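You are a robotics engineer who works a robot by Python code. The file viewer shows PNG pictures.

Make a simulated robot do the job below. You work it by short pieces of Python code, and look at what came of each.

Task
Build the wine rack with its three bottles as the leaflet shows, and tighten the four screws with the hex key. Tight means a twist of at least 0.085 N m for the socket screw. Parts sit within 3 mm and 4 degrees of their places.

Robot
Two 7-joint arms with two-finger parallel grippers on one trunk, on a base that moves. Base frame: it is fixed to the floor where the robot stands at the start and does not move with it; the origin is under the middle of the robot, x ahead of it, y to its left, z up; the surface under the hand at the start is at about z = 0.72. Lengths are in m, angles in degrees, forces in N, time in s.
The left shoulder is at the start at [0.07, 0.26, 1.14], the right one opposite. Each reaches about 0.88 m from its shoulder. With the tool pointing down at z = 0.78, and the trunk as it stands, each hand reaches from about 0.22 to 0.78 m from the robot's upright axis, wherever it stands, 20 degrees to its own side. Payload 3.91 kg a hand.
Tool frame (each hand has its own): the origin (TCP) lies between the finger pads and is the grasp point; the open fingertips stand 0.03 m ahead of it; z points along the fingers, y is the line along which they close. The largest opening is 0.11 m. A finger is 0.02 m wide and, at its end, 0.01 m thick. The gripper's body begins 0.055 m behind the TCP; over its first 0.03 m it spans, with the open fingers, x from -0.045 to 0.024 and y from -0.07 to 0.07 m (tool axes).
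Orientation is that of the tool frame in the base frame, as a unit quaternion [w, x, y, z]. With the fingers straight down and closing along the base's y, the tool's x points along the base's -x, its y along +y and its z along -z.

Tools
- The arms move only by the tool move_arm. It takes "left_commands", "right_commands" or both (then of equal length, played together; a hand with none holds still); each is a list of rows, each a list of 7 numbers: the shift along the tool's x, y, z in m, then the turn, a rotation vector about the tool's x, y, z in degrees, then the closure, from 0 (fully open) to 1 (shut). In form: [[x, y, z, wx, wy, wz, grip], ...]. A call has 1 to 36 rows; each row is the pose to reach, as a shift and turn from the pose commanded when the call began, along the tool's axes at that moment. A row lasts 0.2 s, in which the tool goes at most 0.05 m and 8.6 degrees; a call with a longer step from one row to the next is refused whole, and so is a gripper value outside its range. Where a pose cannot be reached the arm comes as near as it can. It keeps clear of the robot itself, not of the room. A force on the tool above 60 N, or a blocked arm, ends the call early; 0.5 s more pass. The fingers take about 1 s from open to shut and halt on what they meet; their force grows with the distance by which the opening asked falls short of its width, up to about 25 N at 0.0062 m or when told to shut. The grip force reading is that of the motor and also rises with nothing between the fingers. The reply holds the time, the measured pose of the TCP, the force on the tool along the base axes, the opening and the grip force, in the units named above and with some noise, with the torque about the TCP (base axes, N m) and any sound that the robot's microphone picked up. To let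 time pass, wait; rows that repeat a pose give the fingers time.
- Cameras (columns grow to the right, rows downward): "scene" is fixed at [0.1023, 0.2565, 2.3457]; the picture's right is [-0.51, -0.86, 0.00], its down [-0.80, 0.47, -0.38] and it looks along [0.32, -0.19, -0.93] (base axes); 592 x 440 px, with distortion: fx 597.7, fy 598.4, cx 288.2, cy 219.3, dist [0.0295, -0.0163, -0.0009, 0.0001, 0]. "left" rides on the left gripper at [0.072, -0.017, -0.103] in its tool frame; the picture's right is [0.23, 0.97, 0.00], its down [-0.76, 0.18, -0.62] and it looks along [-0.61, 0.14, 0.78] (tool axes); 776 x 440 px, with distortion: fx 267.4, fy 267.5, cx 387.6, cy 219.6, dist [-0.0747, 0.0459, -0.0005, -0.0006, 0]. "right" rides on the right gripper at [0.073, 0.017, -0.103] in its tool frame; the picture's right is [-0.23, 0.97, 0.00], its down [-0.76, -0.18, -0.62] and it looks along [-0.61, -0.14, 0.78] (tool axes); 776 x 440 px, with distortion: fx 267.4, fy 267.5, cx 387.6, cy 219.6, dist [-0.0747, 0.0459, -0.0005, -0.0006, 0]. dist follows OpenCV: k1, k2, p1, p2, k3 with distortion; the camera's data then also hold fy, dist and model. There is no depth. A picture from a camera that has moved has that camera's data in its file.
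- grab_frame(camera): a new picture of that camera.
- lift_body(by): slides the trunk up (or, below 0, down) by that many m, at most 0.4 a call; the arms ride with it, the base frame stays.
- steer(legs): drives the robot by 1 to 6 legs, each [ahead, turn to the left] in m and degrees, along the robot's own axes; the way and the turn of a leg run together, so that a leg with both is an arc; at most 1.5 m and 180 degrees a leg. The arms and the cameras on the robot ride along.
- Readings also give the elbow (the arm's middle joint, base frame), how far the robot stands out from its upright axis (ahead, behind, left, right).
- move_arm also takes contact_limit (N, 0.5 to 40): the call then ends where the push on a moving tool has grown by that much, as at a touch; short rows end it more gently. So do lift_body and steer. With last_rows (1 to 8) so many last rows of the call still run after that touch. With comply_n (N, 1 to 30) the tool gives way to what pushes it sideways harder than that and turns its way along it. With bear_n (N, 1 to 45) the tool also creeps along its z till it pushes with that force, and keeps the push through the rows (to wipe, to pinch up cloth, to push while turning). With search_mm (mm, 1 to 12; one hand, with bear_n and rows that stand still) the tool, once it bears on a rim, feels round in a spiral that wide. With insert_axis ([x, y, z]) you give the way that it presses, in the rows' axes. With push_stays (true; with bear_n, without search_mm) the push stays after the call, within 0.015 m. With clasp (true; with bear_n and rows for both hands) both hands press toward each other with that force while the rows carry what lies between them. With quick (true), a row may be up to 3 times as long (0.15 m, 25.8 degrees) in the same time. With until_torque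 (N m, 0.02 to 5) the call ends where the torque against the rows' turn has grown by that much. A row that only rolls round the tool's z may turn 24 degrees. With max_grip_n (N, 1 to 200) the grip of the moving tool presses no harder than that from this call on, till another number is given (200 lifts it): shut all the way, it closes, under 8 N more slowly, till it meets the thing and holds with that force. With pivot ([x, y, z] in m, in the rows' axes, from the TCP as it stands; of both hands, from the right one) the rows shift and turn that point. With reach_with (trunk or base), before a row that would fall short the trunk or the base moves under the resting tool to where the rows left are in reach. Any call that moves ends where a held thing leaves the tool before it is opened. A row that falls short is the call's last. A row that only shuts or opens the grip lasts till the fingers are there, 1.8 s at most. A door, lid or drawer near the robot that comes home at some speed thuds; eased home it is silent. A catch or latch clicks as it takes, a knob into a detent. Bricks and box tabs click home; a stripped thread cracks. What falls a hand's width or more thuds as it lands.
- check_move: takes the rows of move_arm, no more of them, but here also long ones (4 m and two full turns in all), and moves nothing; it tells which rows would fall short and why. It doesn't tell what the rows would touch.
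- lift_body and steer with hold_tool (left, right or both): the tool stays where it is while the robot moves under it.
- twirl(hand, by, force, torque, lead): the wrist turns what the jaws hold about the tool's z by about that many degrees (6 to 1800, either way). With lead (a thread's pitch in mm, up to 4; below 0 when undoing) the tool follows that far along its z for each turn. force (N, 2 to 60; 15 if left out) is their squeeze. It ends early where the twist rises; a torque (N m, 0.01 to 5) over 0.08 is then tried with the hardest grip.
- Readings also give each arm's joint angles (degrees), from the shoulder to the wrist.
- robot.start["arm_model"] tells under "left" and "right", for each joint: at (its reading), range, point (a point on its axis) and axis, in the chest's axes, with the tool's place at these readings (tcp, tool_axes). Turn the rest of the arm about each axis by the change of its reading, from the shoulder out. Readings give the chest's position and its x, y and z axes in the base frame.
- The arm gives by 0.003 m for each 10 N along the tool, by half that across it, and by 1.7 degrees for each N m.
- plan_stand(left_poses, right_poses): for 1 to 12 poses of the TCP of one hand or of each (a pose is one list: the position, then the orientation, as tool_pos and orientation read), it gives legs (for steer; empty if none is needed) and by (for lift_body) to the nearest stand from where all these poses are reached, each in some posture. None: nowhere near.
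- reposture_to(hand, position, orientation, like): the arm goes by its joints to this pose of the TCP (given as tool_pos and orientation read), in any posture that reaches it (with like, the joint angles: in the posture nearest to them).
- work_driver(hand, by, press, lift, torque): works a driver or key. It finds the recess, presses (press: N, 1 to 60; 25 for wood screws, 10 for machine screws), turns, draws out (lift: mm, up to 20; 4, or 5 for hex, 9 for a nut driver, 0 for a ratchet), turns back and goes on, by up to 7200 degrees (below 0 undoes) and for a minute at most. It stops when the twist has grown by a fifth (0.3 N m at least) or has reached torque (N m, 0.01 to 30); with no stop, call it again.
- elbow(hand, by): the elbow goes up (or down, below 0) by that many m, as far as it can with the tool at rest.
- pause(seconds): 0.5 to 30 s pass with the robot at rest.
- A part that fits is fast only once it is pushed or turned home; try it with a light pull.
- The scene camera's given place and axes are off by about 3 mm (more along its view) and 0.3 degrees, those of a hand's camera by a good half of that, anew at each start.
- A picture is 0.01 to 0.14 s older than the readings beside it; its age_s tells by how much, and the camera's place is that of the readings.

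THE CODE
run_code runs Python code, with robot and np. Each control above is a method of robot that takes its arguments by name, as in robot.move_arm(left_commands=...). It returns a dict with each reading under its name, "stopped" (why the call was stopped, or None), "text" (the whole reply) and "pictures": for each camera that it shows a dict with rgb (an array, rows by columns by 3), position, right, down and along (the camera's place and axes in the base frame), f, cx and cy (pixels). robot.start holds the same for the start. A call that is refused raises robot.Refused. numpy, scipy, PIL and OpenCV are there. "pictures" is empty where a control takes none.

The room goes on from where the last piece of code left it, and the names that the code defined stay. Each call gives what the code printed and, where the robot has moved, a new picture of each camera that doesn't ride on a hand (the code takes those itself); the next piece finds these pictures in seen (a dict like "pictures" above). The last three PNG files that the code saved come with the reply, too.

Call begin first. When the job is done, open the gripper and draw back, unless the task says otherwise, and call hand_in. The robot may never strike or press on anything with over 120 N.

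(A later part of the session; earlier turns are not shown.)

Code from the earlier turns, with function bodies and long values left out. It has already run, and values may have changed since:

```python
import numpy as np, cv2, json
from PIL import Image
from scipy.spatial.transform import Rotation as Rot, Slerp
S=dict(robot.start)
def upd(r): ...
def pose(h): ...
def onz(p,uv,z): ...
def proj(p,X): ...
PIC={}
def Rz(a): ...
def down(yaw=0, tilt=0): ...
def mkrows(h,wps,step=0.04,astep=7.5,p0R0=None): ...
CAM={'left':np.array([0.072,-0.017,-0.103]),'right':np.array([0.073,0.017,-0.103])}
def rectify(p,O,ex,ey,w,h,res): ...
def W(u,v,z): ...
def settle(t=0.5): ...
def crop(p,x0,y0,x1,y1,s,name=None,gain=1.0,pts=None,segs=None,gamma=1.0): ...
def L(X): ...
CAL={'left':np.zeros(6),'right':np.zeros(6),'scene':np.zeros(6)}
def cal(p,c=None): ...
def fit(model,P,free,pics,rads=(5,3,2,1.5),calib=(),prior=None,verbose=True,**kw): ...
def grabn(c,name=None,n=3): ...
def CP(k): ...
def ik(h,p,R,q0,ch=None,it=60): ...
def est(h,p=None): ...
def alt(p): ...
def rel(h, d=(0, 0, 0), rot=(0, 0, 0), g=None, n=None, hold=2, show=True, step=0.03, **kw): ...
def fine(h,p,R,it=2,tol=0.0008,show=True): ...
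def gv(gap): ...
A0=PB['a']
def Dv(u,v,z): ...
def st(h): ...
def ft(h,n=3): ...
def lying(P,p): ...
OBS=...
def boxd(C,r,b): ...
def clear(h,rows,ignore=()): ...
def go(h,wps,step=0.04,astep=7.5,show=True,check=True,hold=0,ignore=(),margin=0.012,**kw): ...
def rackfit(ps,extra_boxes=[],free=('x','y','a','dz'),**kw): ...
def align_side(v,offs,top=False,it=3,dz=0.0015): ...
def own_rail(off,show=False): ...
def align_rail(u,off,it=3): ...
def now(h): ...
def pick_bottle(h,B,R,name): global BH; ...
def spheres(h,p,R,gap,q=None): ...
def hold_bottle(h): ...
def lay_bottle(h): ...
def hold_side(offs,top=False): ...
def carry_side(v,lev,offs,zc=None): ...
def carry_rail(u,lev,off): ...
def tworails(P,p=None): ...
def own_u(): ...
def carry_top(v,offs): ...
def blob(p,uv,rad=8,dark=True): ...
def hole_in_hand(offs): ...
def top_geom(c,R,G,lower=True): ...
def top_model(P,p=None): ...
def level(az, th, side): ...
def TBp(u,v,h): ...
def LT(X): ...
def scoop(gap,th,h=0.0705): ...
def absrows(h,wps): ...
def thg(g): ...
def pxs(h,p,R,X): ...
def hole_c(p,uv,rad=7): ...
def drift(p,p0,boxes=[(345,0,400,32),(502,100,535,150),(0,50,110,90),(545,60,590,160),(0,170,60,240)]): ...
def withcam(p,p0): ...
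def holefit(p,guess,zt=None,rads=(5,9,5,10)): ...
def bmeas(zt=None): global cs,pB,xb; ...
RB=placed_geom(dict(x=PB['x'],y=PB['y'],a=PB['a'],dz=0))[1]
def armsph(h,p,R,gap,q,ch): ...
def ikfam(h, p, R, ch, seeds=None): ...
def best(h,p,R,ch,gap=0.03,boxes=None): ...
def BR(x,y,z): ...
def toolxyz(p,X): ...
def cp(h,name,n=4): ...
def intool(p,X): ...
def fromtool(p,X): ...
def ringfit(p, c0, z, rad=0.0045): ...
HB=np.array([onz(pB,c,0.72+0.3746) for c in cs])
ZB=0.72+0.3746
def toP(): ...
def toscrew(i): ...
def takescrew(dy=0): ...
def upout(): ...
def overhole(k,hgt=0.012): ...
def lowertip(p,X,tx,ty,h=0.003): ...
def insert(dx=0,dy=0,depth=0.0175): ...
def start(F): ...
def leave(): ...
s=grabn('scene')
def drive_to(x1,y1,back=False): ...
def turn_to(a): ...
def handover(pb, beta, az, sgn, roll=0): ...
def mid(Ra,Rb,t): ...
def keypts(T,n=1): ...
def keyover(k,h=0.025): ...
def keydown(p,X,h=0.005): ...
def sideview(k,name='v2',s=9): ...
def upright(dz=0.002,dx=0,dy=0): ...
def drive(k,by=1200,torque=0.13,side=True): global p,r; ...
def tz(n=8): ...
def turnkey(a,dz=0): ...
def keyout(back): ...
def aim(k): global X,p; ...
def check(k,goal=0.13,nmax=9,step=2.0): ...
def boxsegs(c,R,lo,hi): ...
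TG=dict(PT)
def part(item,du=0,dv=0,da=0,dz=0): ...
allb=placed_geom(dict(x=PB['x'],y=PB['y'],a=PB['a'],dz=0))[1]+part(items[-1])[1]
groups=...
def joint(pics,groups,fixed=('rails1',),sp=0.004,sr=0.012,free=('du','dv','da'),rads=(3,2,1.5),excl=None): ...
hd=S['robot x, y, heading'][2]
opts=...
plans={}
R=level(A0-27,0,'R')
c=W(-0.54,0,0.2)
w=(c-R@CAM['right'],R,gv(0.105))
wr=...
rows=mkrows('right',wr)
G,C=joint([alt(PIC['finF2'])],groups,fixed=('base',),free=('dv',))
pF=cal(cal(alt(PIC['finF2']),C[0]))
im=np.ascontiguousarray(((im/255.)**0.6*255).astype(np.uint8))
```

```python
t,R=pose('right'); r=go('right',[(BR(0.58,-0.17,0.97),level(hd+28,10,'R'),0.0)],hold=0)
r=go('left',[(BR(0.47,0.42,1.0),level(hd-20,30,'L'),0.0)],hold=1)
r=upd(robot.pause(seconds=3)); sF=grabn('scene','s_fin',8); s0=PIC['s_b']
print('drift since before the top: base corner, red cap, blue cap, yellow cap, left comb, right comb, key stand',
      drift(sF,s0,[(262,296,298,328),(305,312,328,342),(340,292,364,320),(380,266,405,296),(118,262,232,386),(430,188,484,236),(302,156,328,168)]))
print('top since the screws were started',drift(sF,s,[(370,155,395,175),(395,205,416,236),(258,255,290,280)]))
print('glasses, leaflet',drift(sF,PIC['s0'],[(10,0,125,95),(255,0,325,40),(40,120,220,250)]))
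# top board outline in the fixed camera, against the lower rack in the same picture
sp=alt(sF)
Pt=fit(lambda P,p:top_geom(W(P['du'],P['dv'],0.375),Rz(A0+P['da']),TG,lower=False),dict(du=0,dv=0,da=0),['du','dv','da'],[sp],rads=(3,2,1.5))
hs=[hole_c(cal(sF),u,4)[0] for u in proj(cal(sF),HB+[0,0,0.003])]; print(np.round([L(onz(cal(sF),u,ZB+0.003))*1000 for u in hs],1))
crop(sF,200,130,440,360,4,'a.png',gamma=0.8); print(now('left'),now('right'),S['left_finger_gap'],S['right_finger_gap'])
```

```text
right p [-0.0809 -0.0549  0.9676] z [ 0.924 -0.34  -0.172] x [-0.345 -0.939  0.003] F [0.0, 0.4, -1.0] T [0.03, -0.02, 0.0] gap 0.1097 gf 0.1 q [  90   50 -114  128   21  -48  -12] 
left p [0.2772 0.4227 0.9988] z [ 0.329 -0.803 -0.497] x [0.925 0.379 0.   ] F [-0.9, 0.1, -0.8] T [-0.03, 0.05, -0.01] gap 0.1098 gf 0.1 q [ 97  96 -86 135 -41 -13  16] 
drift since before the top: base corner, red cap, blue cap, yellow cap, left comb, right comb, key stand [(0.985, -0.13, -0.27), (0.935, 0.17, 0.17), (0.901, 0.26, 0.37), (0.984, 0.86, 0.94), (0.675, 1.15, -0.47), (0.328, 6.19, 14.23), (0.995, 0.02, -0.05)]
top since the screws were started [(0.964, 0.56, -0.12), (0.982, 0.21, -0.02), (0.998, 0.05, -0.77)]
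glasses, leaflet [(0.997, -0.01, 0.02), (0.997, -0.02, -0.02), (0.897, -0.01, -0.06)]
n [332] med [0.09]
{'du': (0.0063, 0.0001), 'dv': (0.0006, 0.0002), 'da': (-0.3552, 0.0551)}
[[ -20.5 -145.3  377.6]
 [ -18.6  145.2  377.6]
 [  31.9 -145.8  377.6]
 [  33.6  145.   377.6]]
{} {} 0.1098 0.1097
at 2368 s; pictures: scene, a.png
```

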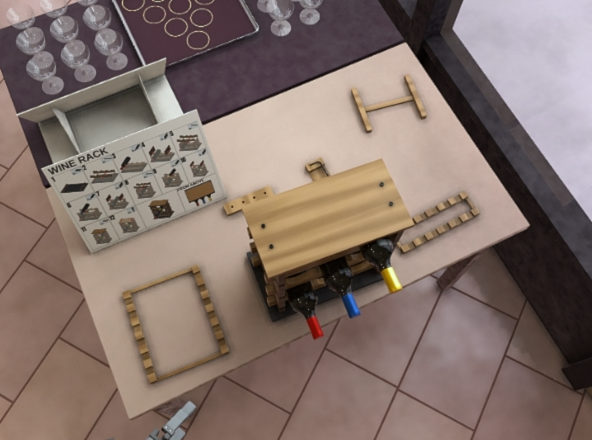

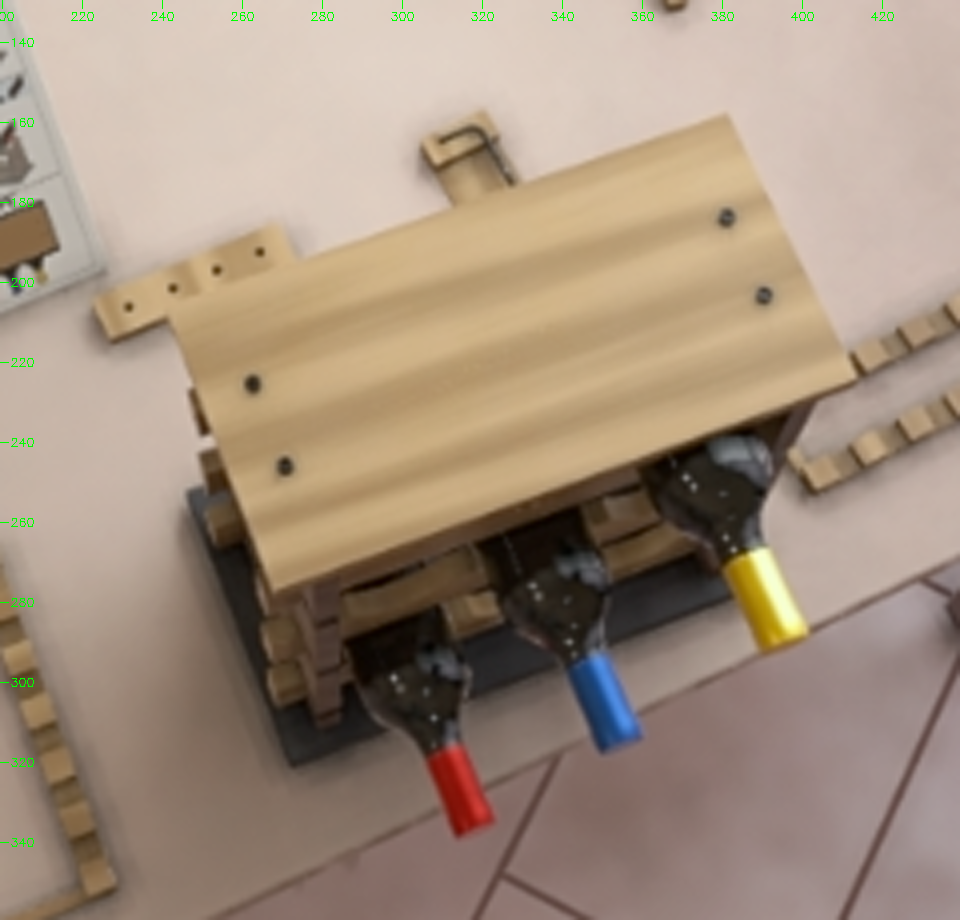

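```python
print(CAL['scene'])
for g in ('base','rails1','rails2','rails3','tsides','top'):
    its=groups[g]; own=[b for it in its for b in part(it)[1]]
    oth=[b for b in allb if not any(np.allclose(b[0],o[0]) and np.allclose(b[2],o[2]) for o in own)]
    def m(P,p):
        s_l=[];b=[]
        for it in its:
            s_,b_=part(it,P['du'],P['dv']); s_l+=s_; b+=b_
        return s_l,b+oth
    P=fit(m,dict(du=0.004,dv=0),['du','dv'],[sF],rads=(2,1.5),verbose=False); print(g,np.round([P['du']*1000,P['dv']*1000],1))
ims=[np.hstack([crop(q,x0,y0,x0+36,y0+40,10,gamma=0.8) for x0,y0 in((298,306),(334,284),(374,258))]) for q in (PIC['s_b'],s,sF)]
Image.fromarray(np.vstack(ims)).save('a.png')
def capcen(q,box,col):
    x0,y0,x1,y1=box; im=q['rgb'][y0:y1,x0:x1].astype(float); R_,G_,B_=im[...,0],im[...,1],im[...,2]
    w={'r':(R_-G_)/(R_+G_+20)-0.2,'b':(B_-R_)/(R_+B_+20)-0.05,'y':(G_-B_)/(G_+B_+20)-0.15}[col]; w=np.clip(w/0.2,0,1); Y,X_=np.mgrid[y0:y1,x0:x1]
    return np.round([(w*X_).sum()/w.sum(),(w*Y).sum()/w.sum(),w.sum()],2)
for nm,q in (('s_a',PIC['s_a']),('s_b',PIC['s_b']),('s_c',PIC['s_c']),('screws started',s),('final',sF)):
    print(nm,capcen(q,(303,313,328,342),'r'),capcen(q,(338,290,364,320),'b'),capcen(q,(378,264,405,296),'y'))
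```

```text
[0. 0. 0. 0. 0. 0.]
base [3.9 2.6]
rails1 [6.5 2.9]
rails2 [6.5 1.1]
rails3 [6.2 0.6]
tsides [4.7 1.8]
top [6.5 0.3]
s_a [314.08 326.3  246.9 ] [350.02 303.4  273.86] [388.62 279.15 257.03]
s_b [314.05 326.26 246.33] [350.02 303.39 273.51] [388.66 279.09 259.15]
s_c [314.06 326.3  245.84] [350.04 303.41 275.5 ] [388.6  279.08 259.44]
screws started [314.21 326.62 240.71] [350.14 303.48 266.92] [388.73 279.32 240.43]
final [314.51 327.13 241.42] [350.6  304.66 266.26] [389.13 280.26 241.09]
at 2368 s; pictures: a.png
```

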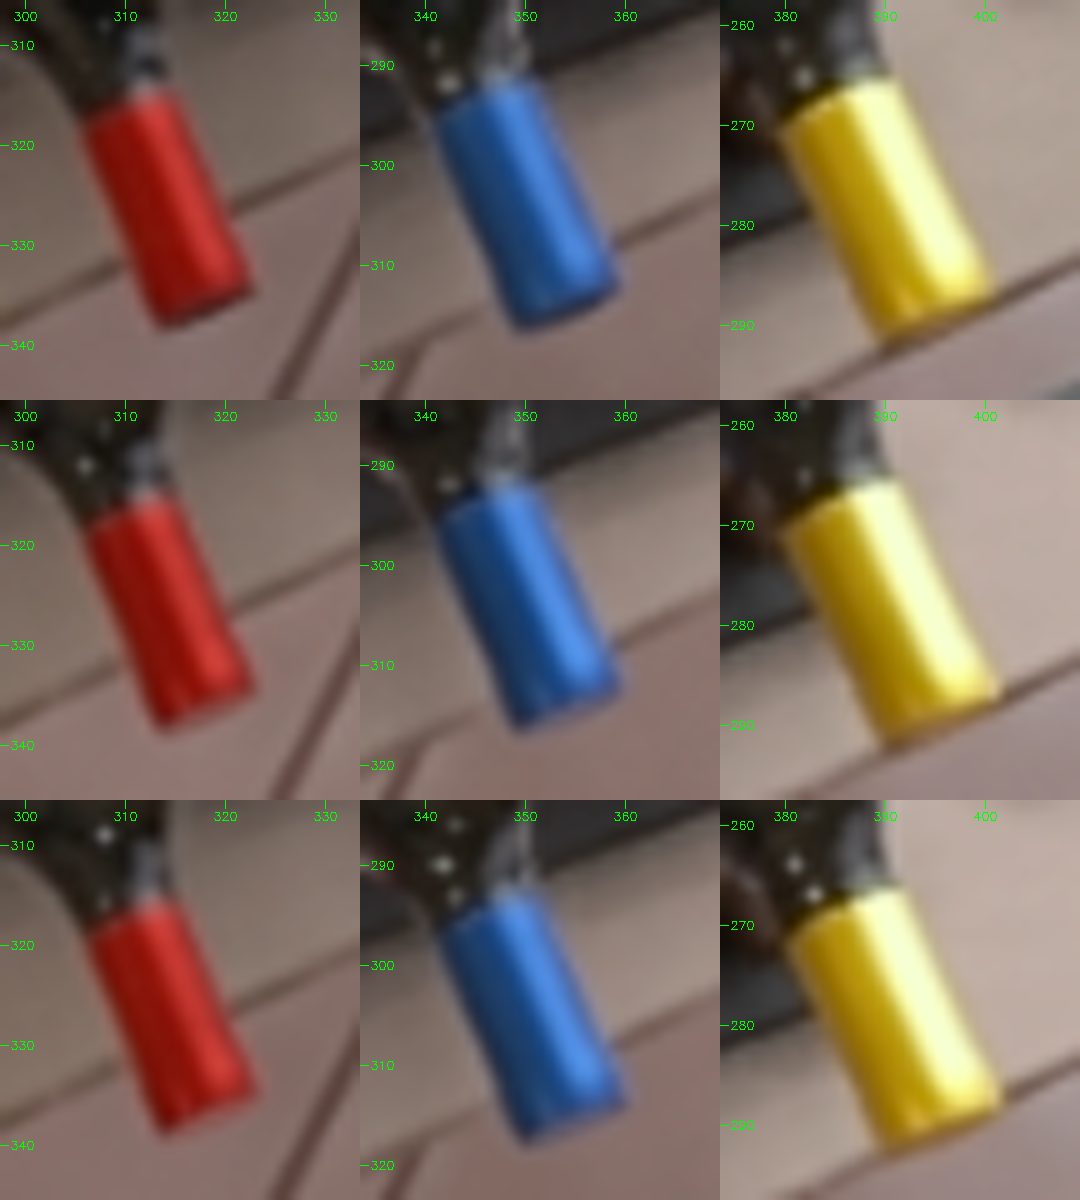

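```python
r=go('left',[(BR(0.42,0.5,1.05),level(hd-5,35,'L'))],hold=0); print(now('left'))
R=level(A0-24,0,'R'); c=W(-0.40,0.145,0.2); w=(c-R@CAM['right'],R,0.0)
wr=[(BR(0.66,-0.05,0.95),level(hd+18,3,'R')),w]
rows=mkrows('right',wr); print(np.round(L(w[0]),3),len(rows),robot.check_move(right_commands=rows)['text'][:150],{k:round(v,3) for k,v in clear('right',rows).items() if v<0.15})
for dz in (-0.13,0.13):
    for h in ('right','left'):
        p_,R_=(w[0],R) if h=='right' else pose('left'); q,_,_=ik(h,p_,R_,S[h+'_joint angles']); C_,r_=spheres(h,p_,R_,0.11,q); C_=C_+[0,0,dz]
        print(dz,h,round(min(boxd(C_,r_,b) for b in RB),3),round(boxd(C_,r_,OBS['table']),3))
```

```text
left p [0.3    0.5159 1.0514] z [ 0.501 -0.646 -0.576] x [ 0.79   0.613 -0.001] F [-0.5, -0.4, 0.6] T [0.01, 0.0, -0.02] gap 0.1098 gf 0.1 q [105 100 -69 136 -70  -6  33] 
{}
[-0.276  0.17   0.217] 11 every row is in reach {'rack': np.float64(0.072)}
-0.13 right 0.07 0.058
-0.13 left 0.383 0.151
0.13 right 0.15 0.28
0.13 left 0.416 0.396
at 2369 s; pictures: scene
```

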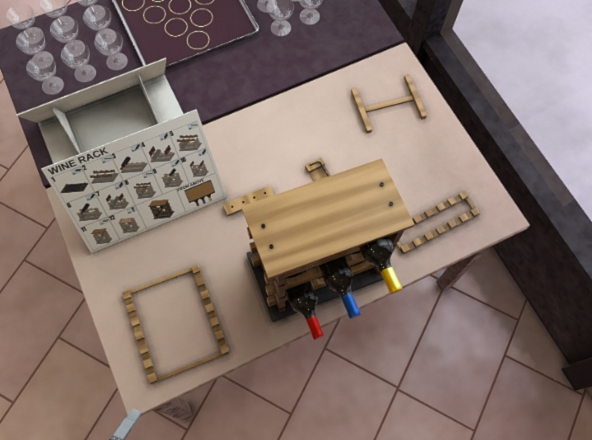

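```python
go('right',wr,hold=2,margin=0.04)
SW=[]; zc=0
for by in (0,-0.12,0.12,0.12,-0.12):
    if by: r=upd(robot.lift_body(by=by)); assert r['stopped'] is None
    zc+=by; q=cp('right','sw%d'%len(SW),6); SW.append((zc,q)); print(zc,np.round(L(q['position'])*1000,1),np.round(S['right_joint angles'],1))
p0_=SW[0][1]; ims=[]
for zc,q in SW:
    qq=dict(p0_); qq['rgb']=q['rgb']; qq['position']=p0_['position']+[0,0,zc]
    im=rectify(qq,W(-0.09,0.19,0.385),Dv(0,-1,0),np.array([0,0,-1.]),0.08,0.375,0.0003); im=np.ascontiguousarray(((im/255.)**0.55*255).astype(np.uint8))
    for v in (0.1529,0.1365): x=int(round((0.19-v)/0.0003)); im[::6,x]=(0,255,0)
    ims.append(im)
Image.fromarray(np.hstack(ims)).save('a.png')
```

```text
right p [0.2502 0.1328 0.934 ] z [ 0.838 -0.546  0.   ] x [-0.546 -0.838 -0.003] F [-0.3, 0.1, 0.3] T [0.02, 0.03, -0.02] gap 0.1097 gf 0.0 q [  72  -16 -104   62   39  -62  -25] 
0 [-404.6  145.6  196.2] [  71.6  -16.3 -104.5   62.3   39.   -62.1  -25.1]
-0.12 [-403.5  145.6   76.1] [  71.8  -16.4 -105.    62.    38.3  -62.2  -23.9]
0.0 [-403.5  146.7  196.5] [  71.7  -16.3 -104.7   62.3   38.6  -62.2  -24.6]
0.12 [-403.6  146.6  317. ] [  71.8  -16.4 -104.9   62.1   38.4  -62.2  -24.1]
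0.0 [-403.8  145.3  197.1] [  71.8  -16.3 -104.9   62.2   38.4  -62.3  -24.1]
at 2383 s; pictures: scene, a.png
```

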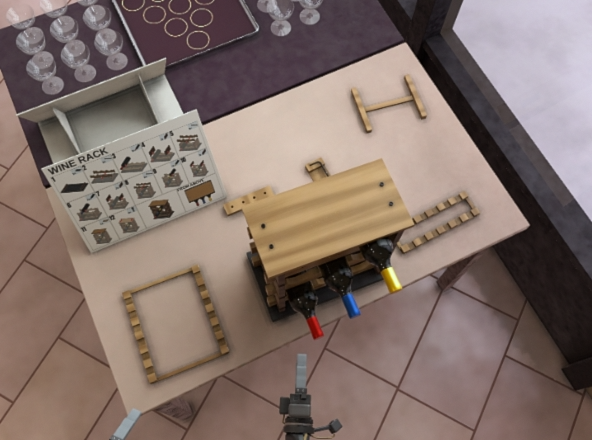

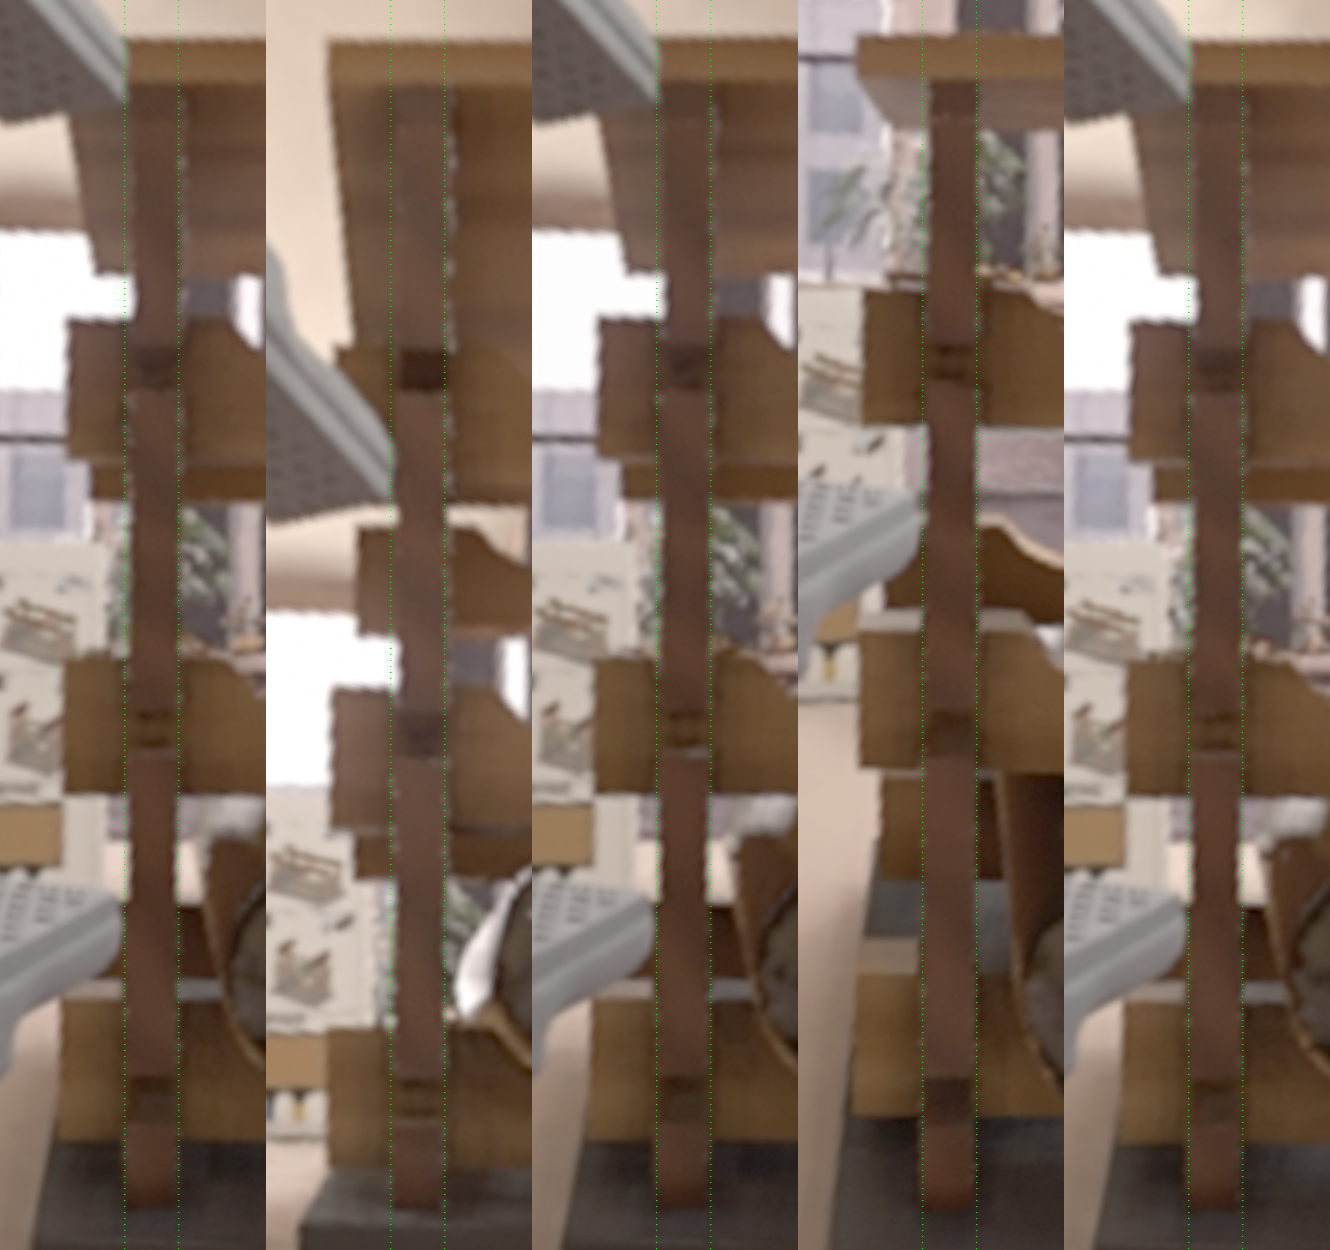

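```python
r=go('right',[(W(-0.33,0.09,0.2065),level(A0-10,0,'R'),1.0)],hold=0)
r=upd(robot.steer(legs=[[0,12]])); r=upd(robot.steer(legs=[[0.07,0]])); settle(); hd=S['robot x, y, heading'][2]; print(S['robot x, y, heading'],np.round(L(pose('right')[0]),3),now('right'),now('left'))
Rp=level(A0,0,'R'); BT={'r':(0.0884,0.0965),'b':(0,0.2065),'y':(-0.0884,0.3164)}
CB={'r':(303,313,328,342),'b':(338,290,364,320),'y':(378,264,405,296)}; MMPX={'r':2.62,'b':2.44,'y':2.26}
def tips(n=8):
    q=grabn('scene',None,n); o={}
    for k in 'rby':
        c0=np.mean([capcen(PIC[m],CB[k],k)[:2] for m in('s_a','s_b','s_c')],0); c=capcen(q,CB[k],k); X0=W(-0.175,*BT[k]); uv0=proj(q,X0)[0]
        d=Rz(A0).T@(onz(q,uv0+c[:2]-c0,X0[2])-X0); o[k]=(round(float({'r':-198.9,'b':-199.9,'y':-198.8}[k]+d[0]*1000),1),round(float(d[1]*1000),1),int(c[2]))
    print(o); return o
tips()
r=go('right',[(W(-0.29,0.0884,0.2065),Rp)],hold=0)
r=upd(robot.lift_body(by=-0.11)); settle(); st('right'); print(now('right'),now('left'),S['chest position'])
```

```text
right p [0.1895 0.0631 0.9274] z [ 0.942 -0.335 -0.005] x [-0.335 -0.942 -0.003] F [-0.1, -0.5, 0.9] T [0.03, 0.0, -0.01] gap 0.0001 gf 19.6 q [  73    5 -103   83   34  -48  -22] 
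[-0.2959, 0.4417, -35.9] [-0.211  0.191  0.206] {'rack': 0.093} {}
{'r': (-201.1, -0.3, 239), 'b': (-203.2, -0.0, 266), 'y': (-201.7, 0.0, 241)}
right p [0.2267 0.0542 0.9273] z [ 0.987 -0.161 -0.003] x [-0.161 -0.987  0.001] F [0.5, -0.7, 0.3] T [0.0, -0.02, -0.01] gap 0.0001 gf 19.8 q [  74   22 -108  103   44  -48  -30] 
right p [0.2267 0.0548 0.8173] z [ 0.987 -0.162 -0.003] x [-0.162 -0.987 -0.001] F [0.4, -0.1, -0.8] T [-0.01, 0.0, -0.02] gap 0.0001 gf 19.4 q [  74   22 -108  102   44  -48  -30] 
{'rack': 0.054} {} [-0.2936, 0.4468, 0.9858]
at 2392 s; pictures: scene
```

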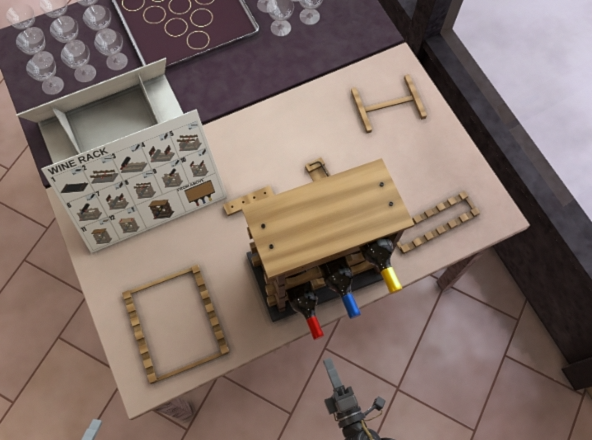

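```python
def touchcap(k):
    v,z=BT[k]; r=go('right',[(W(-0.245,v,z),Rp)],hold=2,step=0.02,ignore=('rack',),show=False); fine('right',W(-0.245,v,z),Rp,it=1)
    p=cp('right','cap'+k,4); crop(p,300,90,480,230,5,'a.png',gamma=0.7,pts=proj(p,[W(-0.2,v,z)]))
    r=rel('right',Dv(0.018,0,0),n=18,hold=0,contact_limit=1.5,show=False); assert r['stopped']; return ft('right',2)
def step(d): rel('right',Dv(d,0,0),n=1,hold=2,show=False); return ft('right',2)
sPre=grabn('scene','s_pre',8)
touchcap('r'); tips()
for i in range(3):
    F,T=step(0.001); o=tips(5)
    if o['r'][0]>-200.3 or F[0]<-12: break
```

```text
fine right left over [ 0.3 -0.2 -0.1] [-0.18  0.59 -0.2 ]
right p [0.2825 0.0446 0.8146] z [ 0.987 -0.159  0.01 ] x [-0.159 -0.987 -0.005] F [-0.1, 0.4, 0.6] T [0.01, 0.01, 0.02] gap 0.0001 gf 19.5 q [  75   17 -106   89   35  -43  -20] STOP: stopped in row 14 (right hand): the force on the tool changed by as much as was asked; the commanded pose now lies on the row's li
tcp [-235.2   88.4   95.2] F [-0.1  0.3 -0. ] T [ 0.02 -0.03  0.  ]
{'r': (-200.9, -0.2, 238), 'b': (-203.2, -0.0, 266), 'y': (-201.6, 0.0, 242)}
tcp [-235.    88.4   95.2] F [-2.6  0.1  0.3] T [0.01 0.01 0.02]
{'r': (-200.8, -0.3, 238), 'b': (-203.2, -0.0, 266), 'y': (-201.6, 0.1, 241)}
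tcp [-233.9   88.3   95.6] F [-4.6  1.1  0. ] T [0.01 0.02 0.01]
{'r': (-200.6, -0.4, 237), 'b': (-203.2, -0.0, 266), 'y': (-201.5, -0.0, 243)}
tcp [-233.    88.4   95.5] F [-5.6  0.6 -0. ] T [-0.01  0.04  0.01]
{'r': (-199.4, -0.4, 237), 'b': (-203.2, -0.1, 266), 'y': (-201.4, -0.1, 243)}
at 2404 s; pictures: scene, a.png
```

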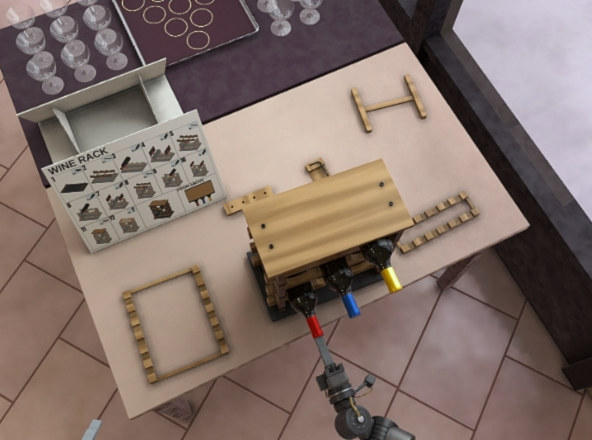

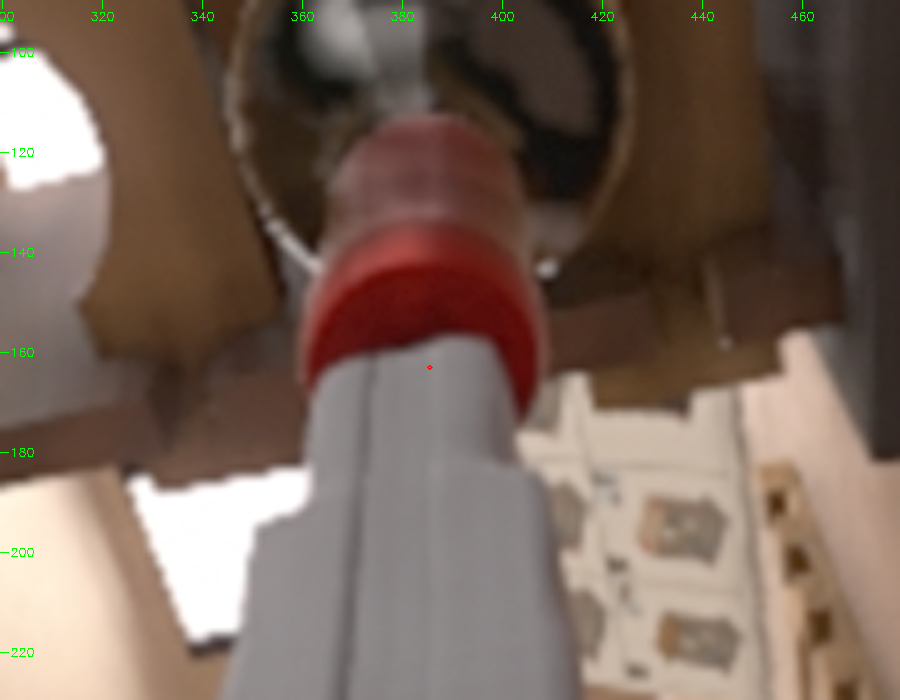

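```python
r=rel('right',Dv(-0.012,0,0),n=2,hold=1,show=False); tips()
def probe(v,z,u0,span=0.022,rep=2):
    fine('right',W(u0,v,z),Rp,it=1,show=False); us=[]
    for i in range(rep):
        r=rel('right',Dv(span if i==0 else 0.008,0,0),n=int((span if i==0 else 0.008)/0.0007),hold=0,contact_limit=1.5,show=False); assert r['stopped']
        T_=[];F_=[]
        for j in range(3): settle(); T_.append(L(est('right')[0])[0]); F_.append((Rz(A0).T@S['right_mean force'])[0])
        us.append((round(np.mean(T_)*1000+30,1),round(np.mean(F_),1))); rel('right',Dv(-0.004,0,0),n=1,hold=1,show=False)
    print('fingertip u at touch',us); rel('right',Dv(-0.008,0,0),n=1,hold=0,show=False); return us
probe(*BT['r'],-0.243,span=0.016)
r=go('right',[(W(-0.27,0.0884,0.0965),Rp),(W(-0.27,0.1447,0.0965),Rp)],hold=0,ignore=('rack',),show=False)
r=upd(robot.lift_body(by=0.125)); settle()
wl_=[(W(-0.14,0.1447,0.222),Rp)]; print({k:round(v,3) for k,v in clear('right',mkrows('right',wl_)).items() if v<0.1})
r=go('right',wl_,hold=2,step=0.02,margin=0.008)
probe(0.1447,0.222,-0.135)
r=go('right',[(W(-0.27,0.1447,0.222),Rp)],hold=0,step=0.02,ignore=('rack',))
```

```text
{'r': (-199.8, -0.3, 240), 'b': (-203.2, -0.1, 265), 'y': (-201.5, -0.0, 243)}
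right p [0.2831 0.0422 0.8161] z [ 0.986 -0.169 -0.006] x [-0.169 -0.986  0.003] F [-1.0, 0.8, -0.4] T [0.02, -0.01, -0.02] gap 0.0001 gf 19.2 q [  75   17 -104   89   33  -43  -20] STOP: stopped in row 17 (right hand): the force on the tool changed by as much as was asked; the commanded pose now lies on the row's li
right p [0.2832 0.0438 0.8161] z [ 0.986 -0.169 -0.006] x [-0.169 -0.986  0.003] F [-0.5, 0.9, 0.7] T [0.0, -0.05, 0.0] gap 0.0001 gf 19.8 q [  75   17 -104   89   33  -43  -20] STOP: stopped in row 9 (right hand): the force on the tool changed by as much as was asked; the commanded pose now lies on the row's lin
fingertip u at touch [(np.float64(-202.8), np.float64(-0.5)), (np.float64(-202.8), np.float64(-0.3))]
{'rack': np.float64(0.019)}
right p [0.3848 0.0841 0.9426] z [ 0.987 -0.161  0.003] x [-0.161 -0.987 -0.008] F [0.0, 0.1, 0.7] T [0.01, 0.02, 0.01] gap 0.0001 gf 19.9 q [ 73   1 -97  63  23 -34 -14] 
right p [0.4051 0.0808 0.9421] z [ 0.987 -0.161 -0.001] x [-0.161 -0.987 -0.001] F [-0.6, -0.9, 0.1] T [0.03, 0.03, -0.01] gap 0.0001 gf 19.3 q [ 73  -3 -96  55  21 -30 -13] STOP: stopped in row 24 (right hand): the force on the tool changed by as much as was asked; the commanded pose now lies on the row's li
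right p [0.4048 0.0799 0.9421] z [ 0.987 -0.161 -0.004] x [-0.161 -0.987  0.   ] F [-1.4, -0.1, -1.1] T [-0.04, -0.01, -0.01] gap 0.0001 gf 19.8 q [ 73  -3 -96  55  20 -30 -13] STOP: stopped in row 7 (right hand): the force on the tool changed by as much as was asked; the commanded pose now lies on the row's lin
fingertip u at touch [(np.float64(-89.5), np.float64(-0.6)), (np.float64(-89.2), np.float64(-0.4))]
right p [0.2566 0.1072 0.9435] z [ 0.986 -0.168 -0.003] x [-0.168 -0.986  0.001] F [-1.4, 0.2, -0.6] T [0.03, 0.01, 0.01] gap 0.0001 gf 19.3 q [  72   14 -106   98   45  -52  -34]
at 2437 s; pictures: scene
```

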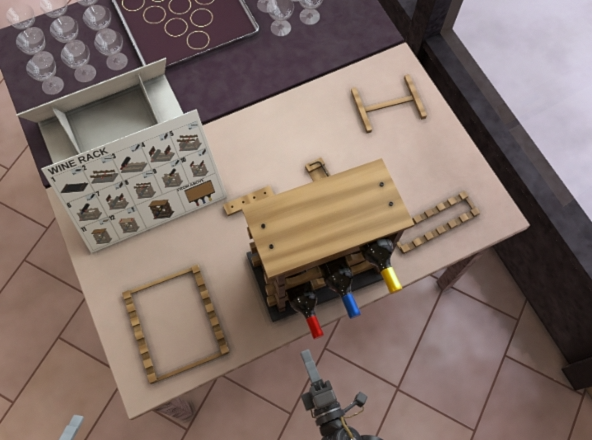

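```python
r=go('right',[(W(-0.31,0.1,0.23),Rp),(W(-0.33,-0.06,0.23),Rp)],hold=0)
R=level(A0-90+14,0,'L'); c=W(-0.2,0.37,0.2); w=(c-R@CAM['left'],R,0.0); print(np.round(L(w[0]),3))
wl=[(np.array([0.33,0.36,0.98]),level(-70,10,'L')),w]; rows=mkrows('left',wl); print(robot.check_move(left_commands=rows)['text'][:150],{k:round(v,3) for k,v in clear('left',rows).items() if v<0.15})
go('left',wl,hold=2,margin=0.04); pc=cp('left','caps1',8)
crop(pc,170,0,600,220,3,'a.png',gamma=0.7,pts=proj(pc,[W(-0.199,*BT[k]) for k in 'rby']+[W(-0.09,v,z) for v in (0.153,-0.153) for z in (0.1,0.2,0.3)]))
```

```text
right p [ 0.1629 -0.0879  0.949 ] z [ 0.987 -0.159  0.006] x [-0.159 -0.987  0.004] F [0.9, 0.0, 0.6] T [-0.03, 0.0, -0.04] gap 0.0001 gf 19.6 q [  79   42 -110  104   35  -32  -17] 
[-0.245  0.253  0.217]
every row is in reach {'rack': np.float64(0.123), 'table': np.float64(0.146)}
left p [0.2984 0.2078 0.9369] z [ 0.081 -0.997  0.004] x [ 0.997  0.081 -0.004] F [-0.6, 0.4, 0.1] T [-0.03, -0.01, -0.02] gap 0.1098 gf 0.1 q [  72   51 -101  106   23   -4  -18]
at 2443 s; pictures: scene, a.png
```

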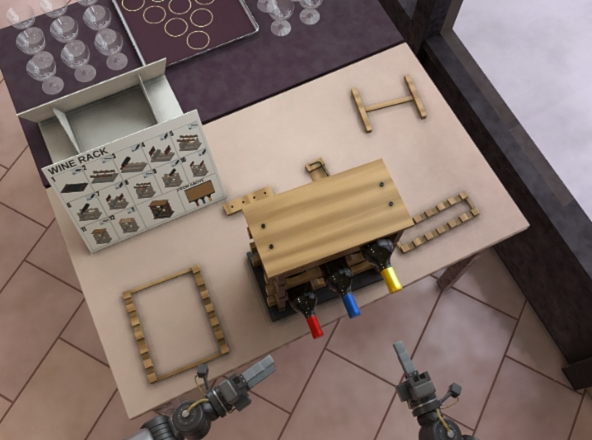

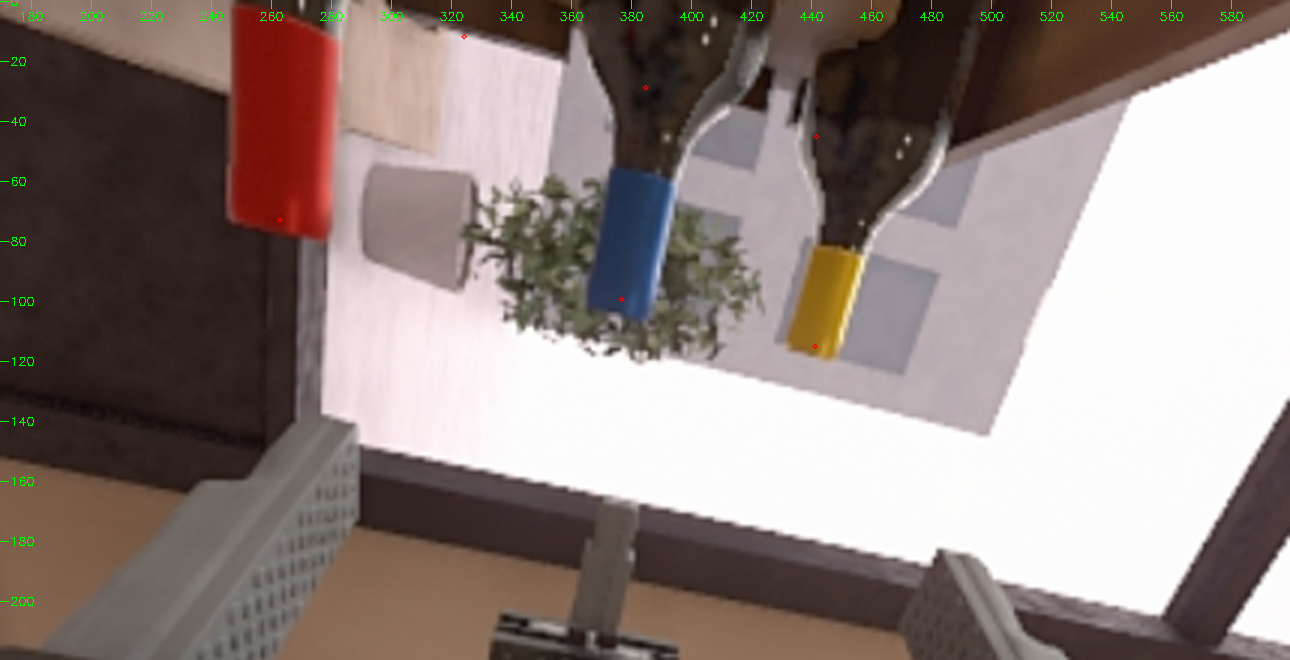

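```python
o=OBS['leaflet']; O,Rl_=o[0],o[1]
for n in ('l1','l2','l3','l4','l5'):
    q=CP(n) if 'tcp' in PIC[n] else PIC[n]; X=O+Rl_[:,0]*0.37+Rl_[:,1]*0.26; print(n,np.round(np.linalg.norm(X-q['position']),3),np.round(proj(q,X)))
ims=[]
for n in ('l2','l3','l4','l5'):
    q=CP(n); im=rectify(q,O+Rl_[:,0]*0.30+Rl_[:,1]*0.19,Rl_[:,0],Rl_[:,1],0.13,0.12,0.0003); ims.append(im)
Image.fromarray(np.vstack([np.hstack(ims[:2]),np.hstack(ims[2:])])).save('a.png')
```

```text
l1 0.577 [[378. 204.]]
l2 0.29 [[410. 281.]]
l3 0.231 [[478. 168.]]
l4 0.354 [[433. 382.]]
l5 0.197 [[416. 160.]]
at 2443 s; pictures: a.png
```

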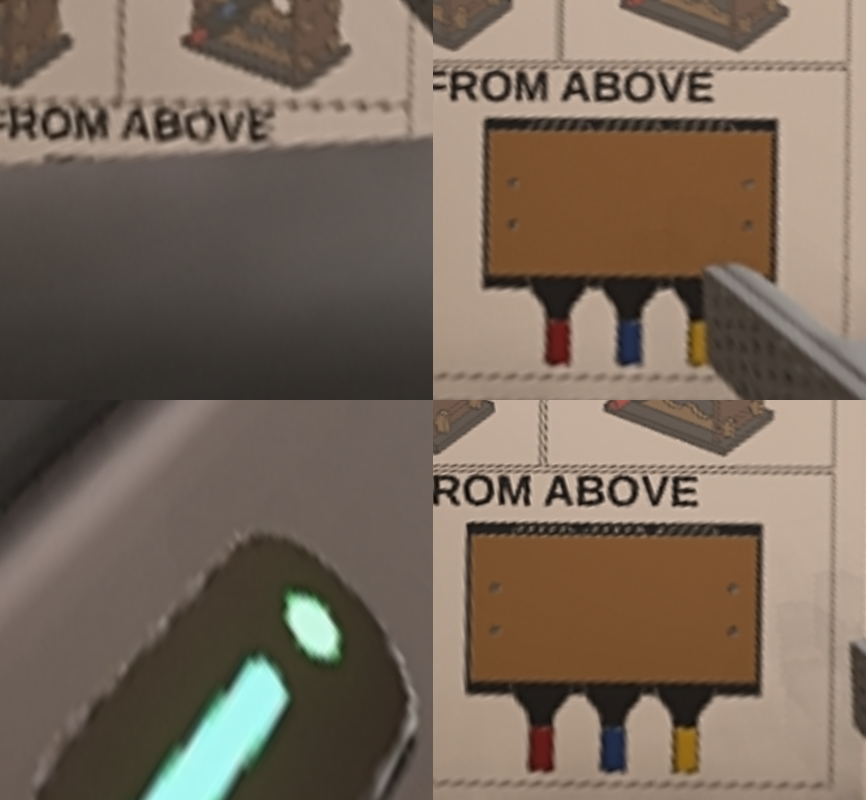

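```python
def gauge(n=4,show=True):
    q=withcam(grabn('left',None,n),pc); o={}
    for k in 'rby':
        v,z=BT[k]; im=rectify(q,W(-0.17,v,z+0.007),Dv(-1,0,0),np.array([0,0,-1.]),0.05,0.014,0.0002).astype(float).mean(0); R_,G_,B_=im.T
        m={'r':(R_-G_)/(R_+G_+10),'b':(B_-R_)/(R_+B_+10),'y':(G_-B_)/(G_+B_+10)}[k]; a_,b_=np.median(m[:90]),np.median(m[-35:]); j=np.where(m<(a_+b_)/2)[0]; j=j[j>90][0]
        o[k]=round(-170-0.2*j,1)
    if show: print('gauge',o,'drift',drift(q,pc,[(285,45,335,105),(500,20,560,120)]))
    return o
gauge(6)
def push(k,goal=-199.3,fmax=10):
    F,T=touchcap(k); o=gauge()
    for i in range(12):
        rem=goal-o[k]
        if rem<0.4 or F[0]<-fmax: break
        F,T=step(float(np.clip(rem*0.0008 if F[0]<-4.5 else 0.001,0.0004,0.0012))); o=gauge()
    r=rel('right',Dv(-0.012,0,0),n=3,hold=1,show=False); print('after'); gauge(6)
r=go('right',[(W(-0.30,-0.02,0.15),Rp),(W(-0.29,0.0884,0.0965),Rp)],hold=0); print(now('right'))
push('r')
```

```text
gauge {'r': np.float64(-203.2), 'b': np.float64(-204.8), 'y': np.float64(-202.8)} drift [(1.0, -0.0, -0.0), (1.0, -0.01, 0.01)]
right p [0.2271 0.0542 0.8164] z [ 0.986 -0.167 -0.001] x [-0.167 -0.986 -0.006] F [-0.5, -0.3, -0.2] T [0.0, -0.01, 0.04] gap 0.0001 gf 19.6 q [  61   18 -111   86   52  -35  -32] 
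{'rack': 0.054}
fine right left over [-0.   0.6 -0.5] [ 0.07 -0.22 -0.29]
right p [0.2837 0.0443 0.8182] z [ 0.987 -0.159 -0.004] x [-0.159 -0.987  0.002] F [-1.4, -0.5, -0.1] T [-0.02, -0.02, 0.0] gap 0.0001 gf 19.3 q [  63   12 -109   72   43  -31  -22] STOP: stopped in row 14 (right hand): the force on the tool changed by as much as was asked; the commanded pose now lies on the row's li
tcp [-232.4   89.6   98.2] F [-0.8  0.4 -0.1] T [0.01 0.01 0.02]
gauge {'r': np.float64(-202.6), 'b': np.float64(-205.0), 'y': np.float64(-203.0)} drift [(0.999, 0.06, -0.01), (0.996, -0.12, 0.25)]
tcp [-232.3   89.5   98.2] F [-2.6  1.   0.5] T [ 0.01 -0.03 -0.02]
gauge {'r': np.float64(-202.4), 'b': np.float64(-204.8), 'y': np.float64(-202.6)} drift [(0.999, 0.04, 0.01), (1.0, 0.05, -0.09)]
tcp [-232.2   89.4   98.2] F [-2.5  0.6 -0. ] T [-0.01 -0.03  0.01]
gauge {'r': np.float64(-202.4), 'b': np.float64(-204.8), 'y': np.float64(-202.6)} drift [(0.999, 0.01, -0.02), (1.0, 0.04, -0.04)]
tcp [-231.7   90.1   98.2] F [-5.3  0.1 -0.1] T [-0.   -0.02 -0.04]
gauge {'r': np.float64(-201.6), 'b': np.float64(-204.6), 'y': np.float64(-202.4)} drift [(0.999, 0.03, -0.01), (0.992, 0.29, -0.59)]
tcp [-231.3   89.4   97. ] F [-5.6  0.5  0.2] T [-0.02 -0.   -0.03]
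gauge {'r': np.float64(-200.4), 'b': np.float64(-204.6), 'y': np.float64(-202.2)} drift [(0.999, 0.0, -0.02), (0.995, 0.25, -0.6)]
tcp [-229.7   89.    97.6] F [-5.9  1.3  0.2] T [-0.02 -0.02 -0.03]
gauge {'r': np.float64(-199.8), 'b': np.float64(-204.6), 'y': np.float64(-202.2)} drift [(0.999, -0.02, -0.02), (0.997, 0.19, -0.61)]
tcp [-228.4   89.2   98.1] F [-5.6  0.1  0.2] T [ 0.01 -0.03 -0.04]
gauge {'r': np.float64(-198.4), 'b': np.float64(-204.6), 'y': np.float64(-202.2)} drift [(0.999, 0.01, -0.01), (0.996, 0.21, -0.54)]
after
gauge {'r': np.float64(-200.0), 'b': np.float64(-205.2), 'y': np.float64(-203.0)} drift [(0.997, 0.08, 0.05), (0.993, -0.03, 0.36)]
at 2462 s; pictures: scene, a.png
```

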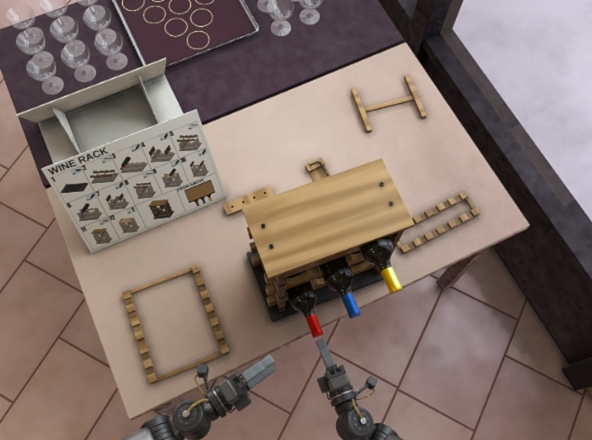

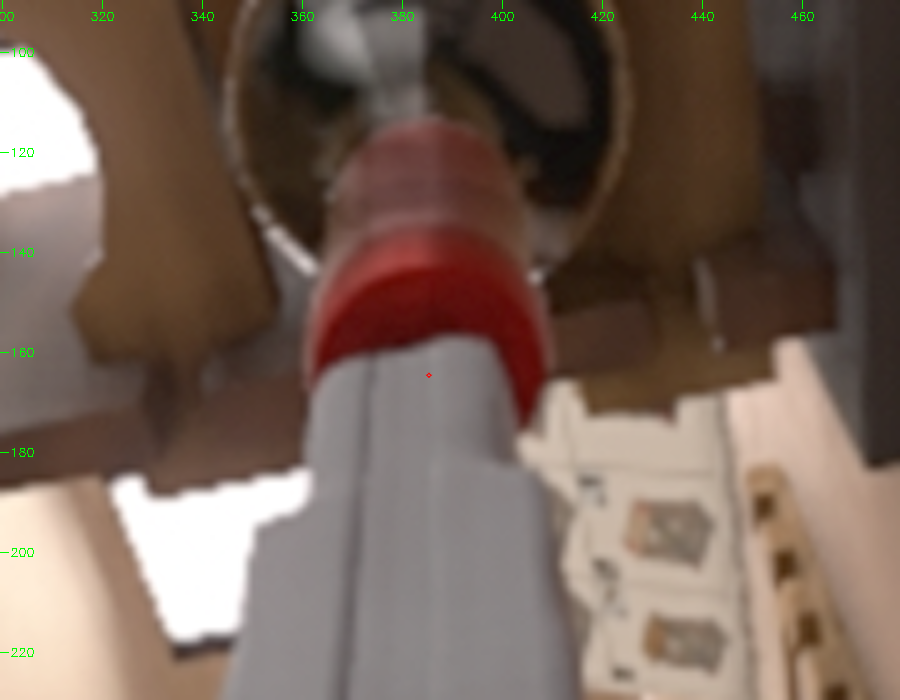

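```python
r=go('right',[(W(-0.275,0.0884,0.0965),Rp),(W(-0.275,0,0.2065),Rp)],hold=0,ignore=('rack',),show=False); print(now('right'))
push('b',goal=-199.0); tips()
print('top',drift(grabn('scene',None,6),sPre,[(370,155,395,175),(395,205,416,236),(258,255,290,280),(262,296,298,328)]))
```

```text
{'rack': 0.04}
fine right left over [-1.4  0.3  0.3] [ 0.06 -0.14  0.19]
right p [ 0.2673 -0.0407  0.9287] z [ 0.986 -0.167 -0.002] x [-0.167 -0.986  0.002] F [0.1, 0.1, -0.3] T [0.01, 0.0, -0.01] gap 0.0001 gf 19.7 q [  75   25 -104   86   29  -33  -14] STOP: stopped in row 11 (right hand): the force on the tool changed by as much as was asked; the commanded pose now lies on the row's li
tcp [-235.5    2.4  208.1] F [-0.4  0.1  0.4] T [ 0.02 -0.02  0.01]
gauge {'r': np.float64(-199.6), 'b': np.float64(-205.4), 'y': np.float64(-202.8)} drift [(0.998, 0.04, -0.02), (0.998, 0.08, 0.17)]
tcp [-235.5    0.2  206.8] F [-1.7  1.6  0.1] T [-0.01 -0.03  0.04]
gauge {'r': np.float64(-199.6), 'b': np.float64(-205.4), 'y': np.float64(-202.4)} drift [(0.999, -0.0, -0.02), (1.0, 0.05, -0.07)]
tcp [-234.7    0.4  207.2] F [-3.2  0.2 -1. ] T [-0.04  0.    0.03]
gauge {'r': np.float64(-199.4), 'b': np.float64(-205.0), 'y': np.float64(-202.2)} drift [(0.998, 0.03, -0.03), (0.993, 0.29, -0.41)]
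tcp [-234.8    0.8  208.2] F [-4.8  0.4  0.2] T [-0.   -0.06  0.08]
gauge {'r': np.float64(-199.0), 'b': np.float64(-204.4), 'y': np.float64(-201.8)} drift [(0.999, 0.0, -0.03), (0.991, 0.34, -0.99)]
tcp [-233.5    1.   207. ] F [-6.1  0.9  0.7] T [-0.02 -0.02  0.07]
gauge {'r': np.float64(-199.0), 'b': np.float64(-203.2), 'y': np.float64(-201.4)} drift [(0.999, -0.0, 0.01), (1.0, 0.64, -1.35)]
tcp [-232.8    0.2  207.2] F [-5.7  1.2  0.6] T [-0.01 -0.02  0.08]
gauge {'r': np.float64(-199.0), 'b': np.float64(-202.2), 'y': np.float64(-201.4)} drift [(1.0, 0.01, -0.01), (1.0, 0.58, -1.47)]
tcp [-231.1    0.1  207.1] F [-6.5  0.7  0.4] T [-0.02 -0.02  0.08]
gauge {'r': np.float64(-199.0), 'b': np.float64(-200.6), 'y': np.float64(-201.0)} drift [(0.999, 0.03, -0.01), (0.999, 0.8, -1.69)]
tcp [-229.1    0.2  206.9] F [-5.2 -0.3  0.4] T [-0.01 -0.03  0.03]
gauge {'r': np.float64(-199.0), 'b': np.float64(-199.2), 'y': np.float64(-200.8)} drift [(0.998, 0.06, -0.04), (0.999, 0.81, -1.64)]
after
gauge {'r': np.float64(-199.8), 'b': np.float64(-199.8), 'y': np.float64(-202.0)} drift [(0.996, 0.07, 0.07), (0.999, 0.15, -0.08)]
{'r': (-195.6, -0.7, 241), 'b': (-197.4, -1.1, 267), 'y': (-200.6, -1.0, 240)}
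top [(0.756, -0.86, -0.96), (0.924, -0.17, -0.41), (0.996, 0.17, -0.11), (0.992, 0.02, -0.16)]
at 2483 s; pictures: scene, a.png
```

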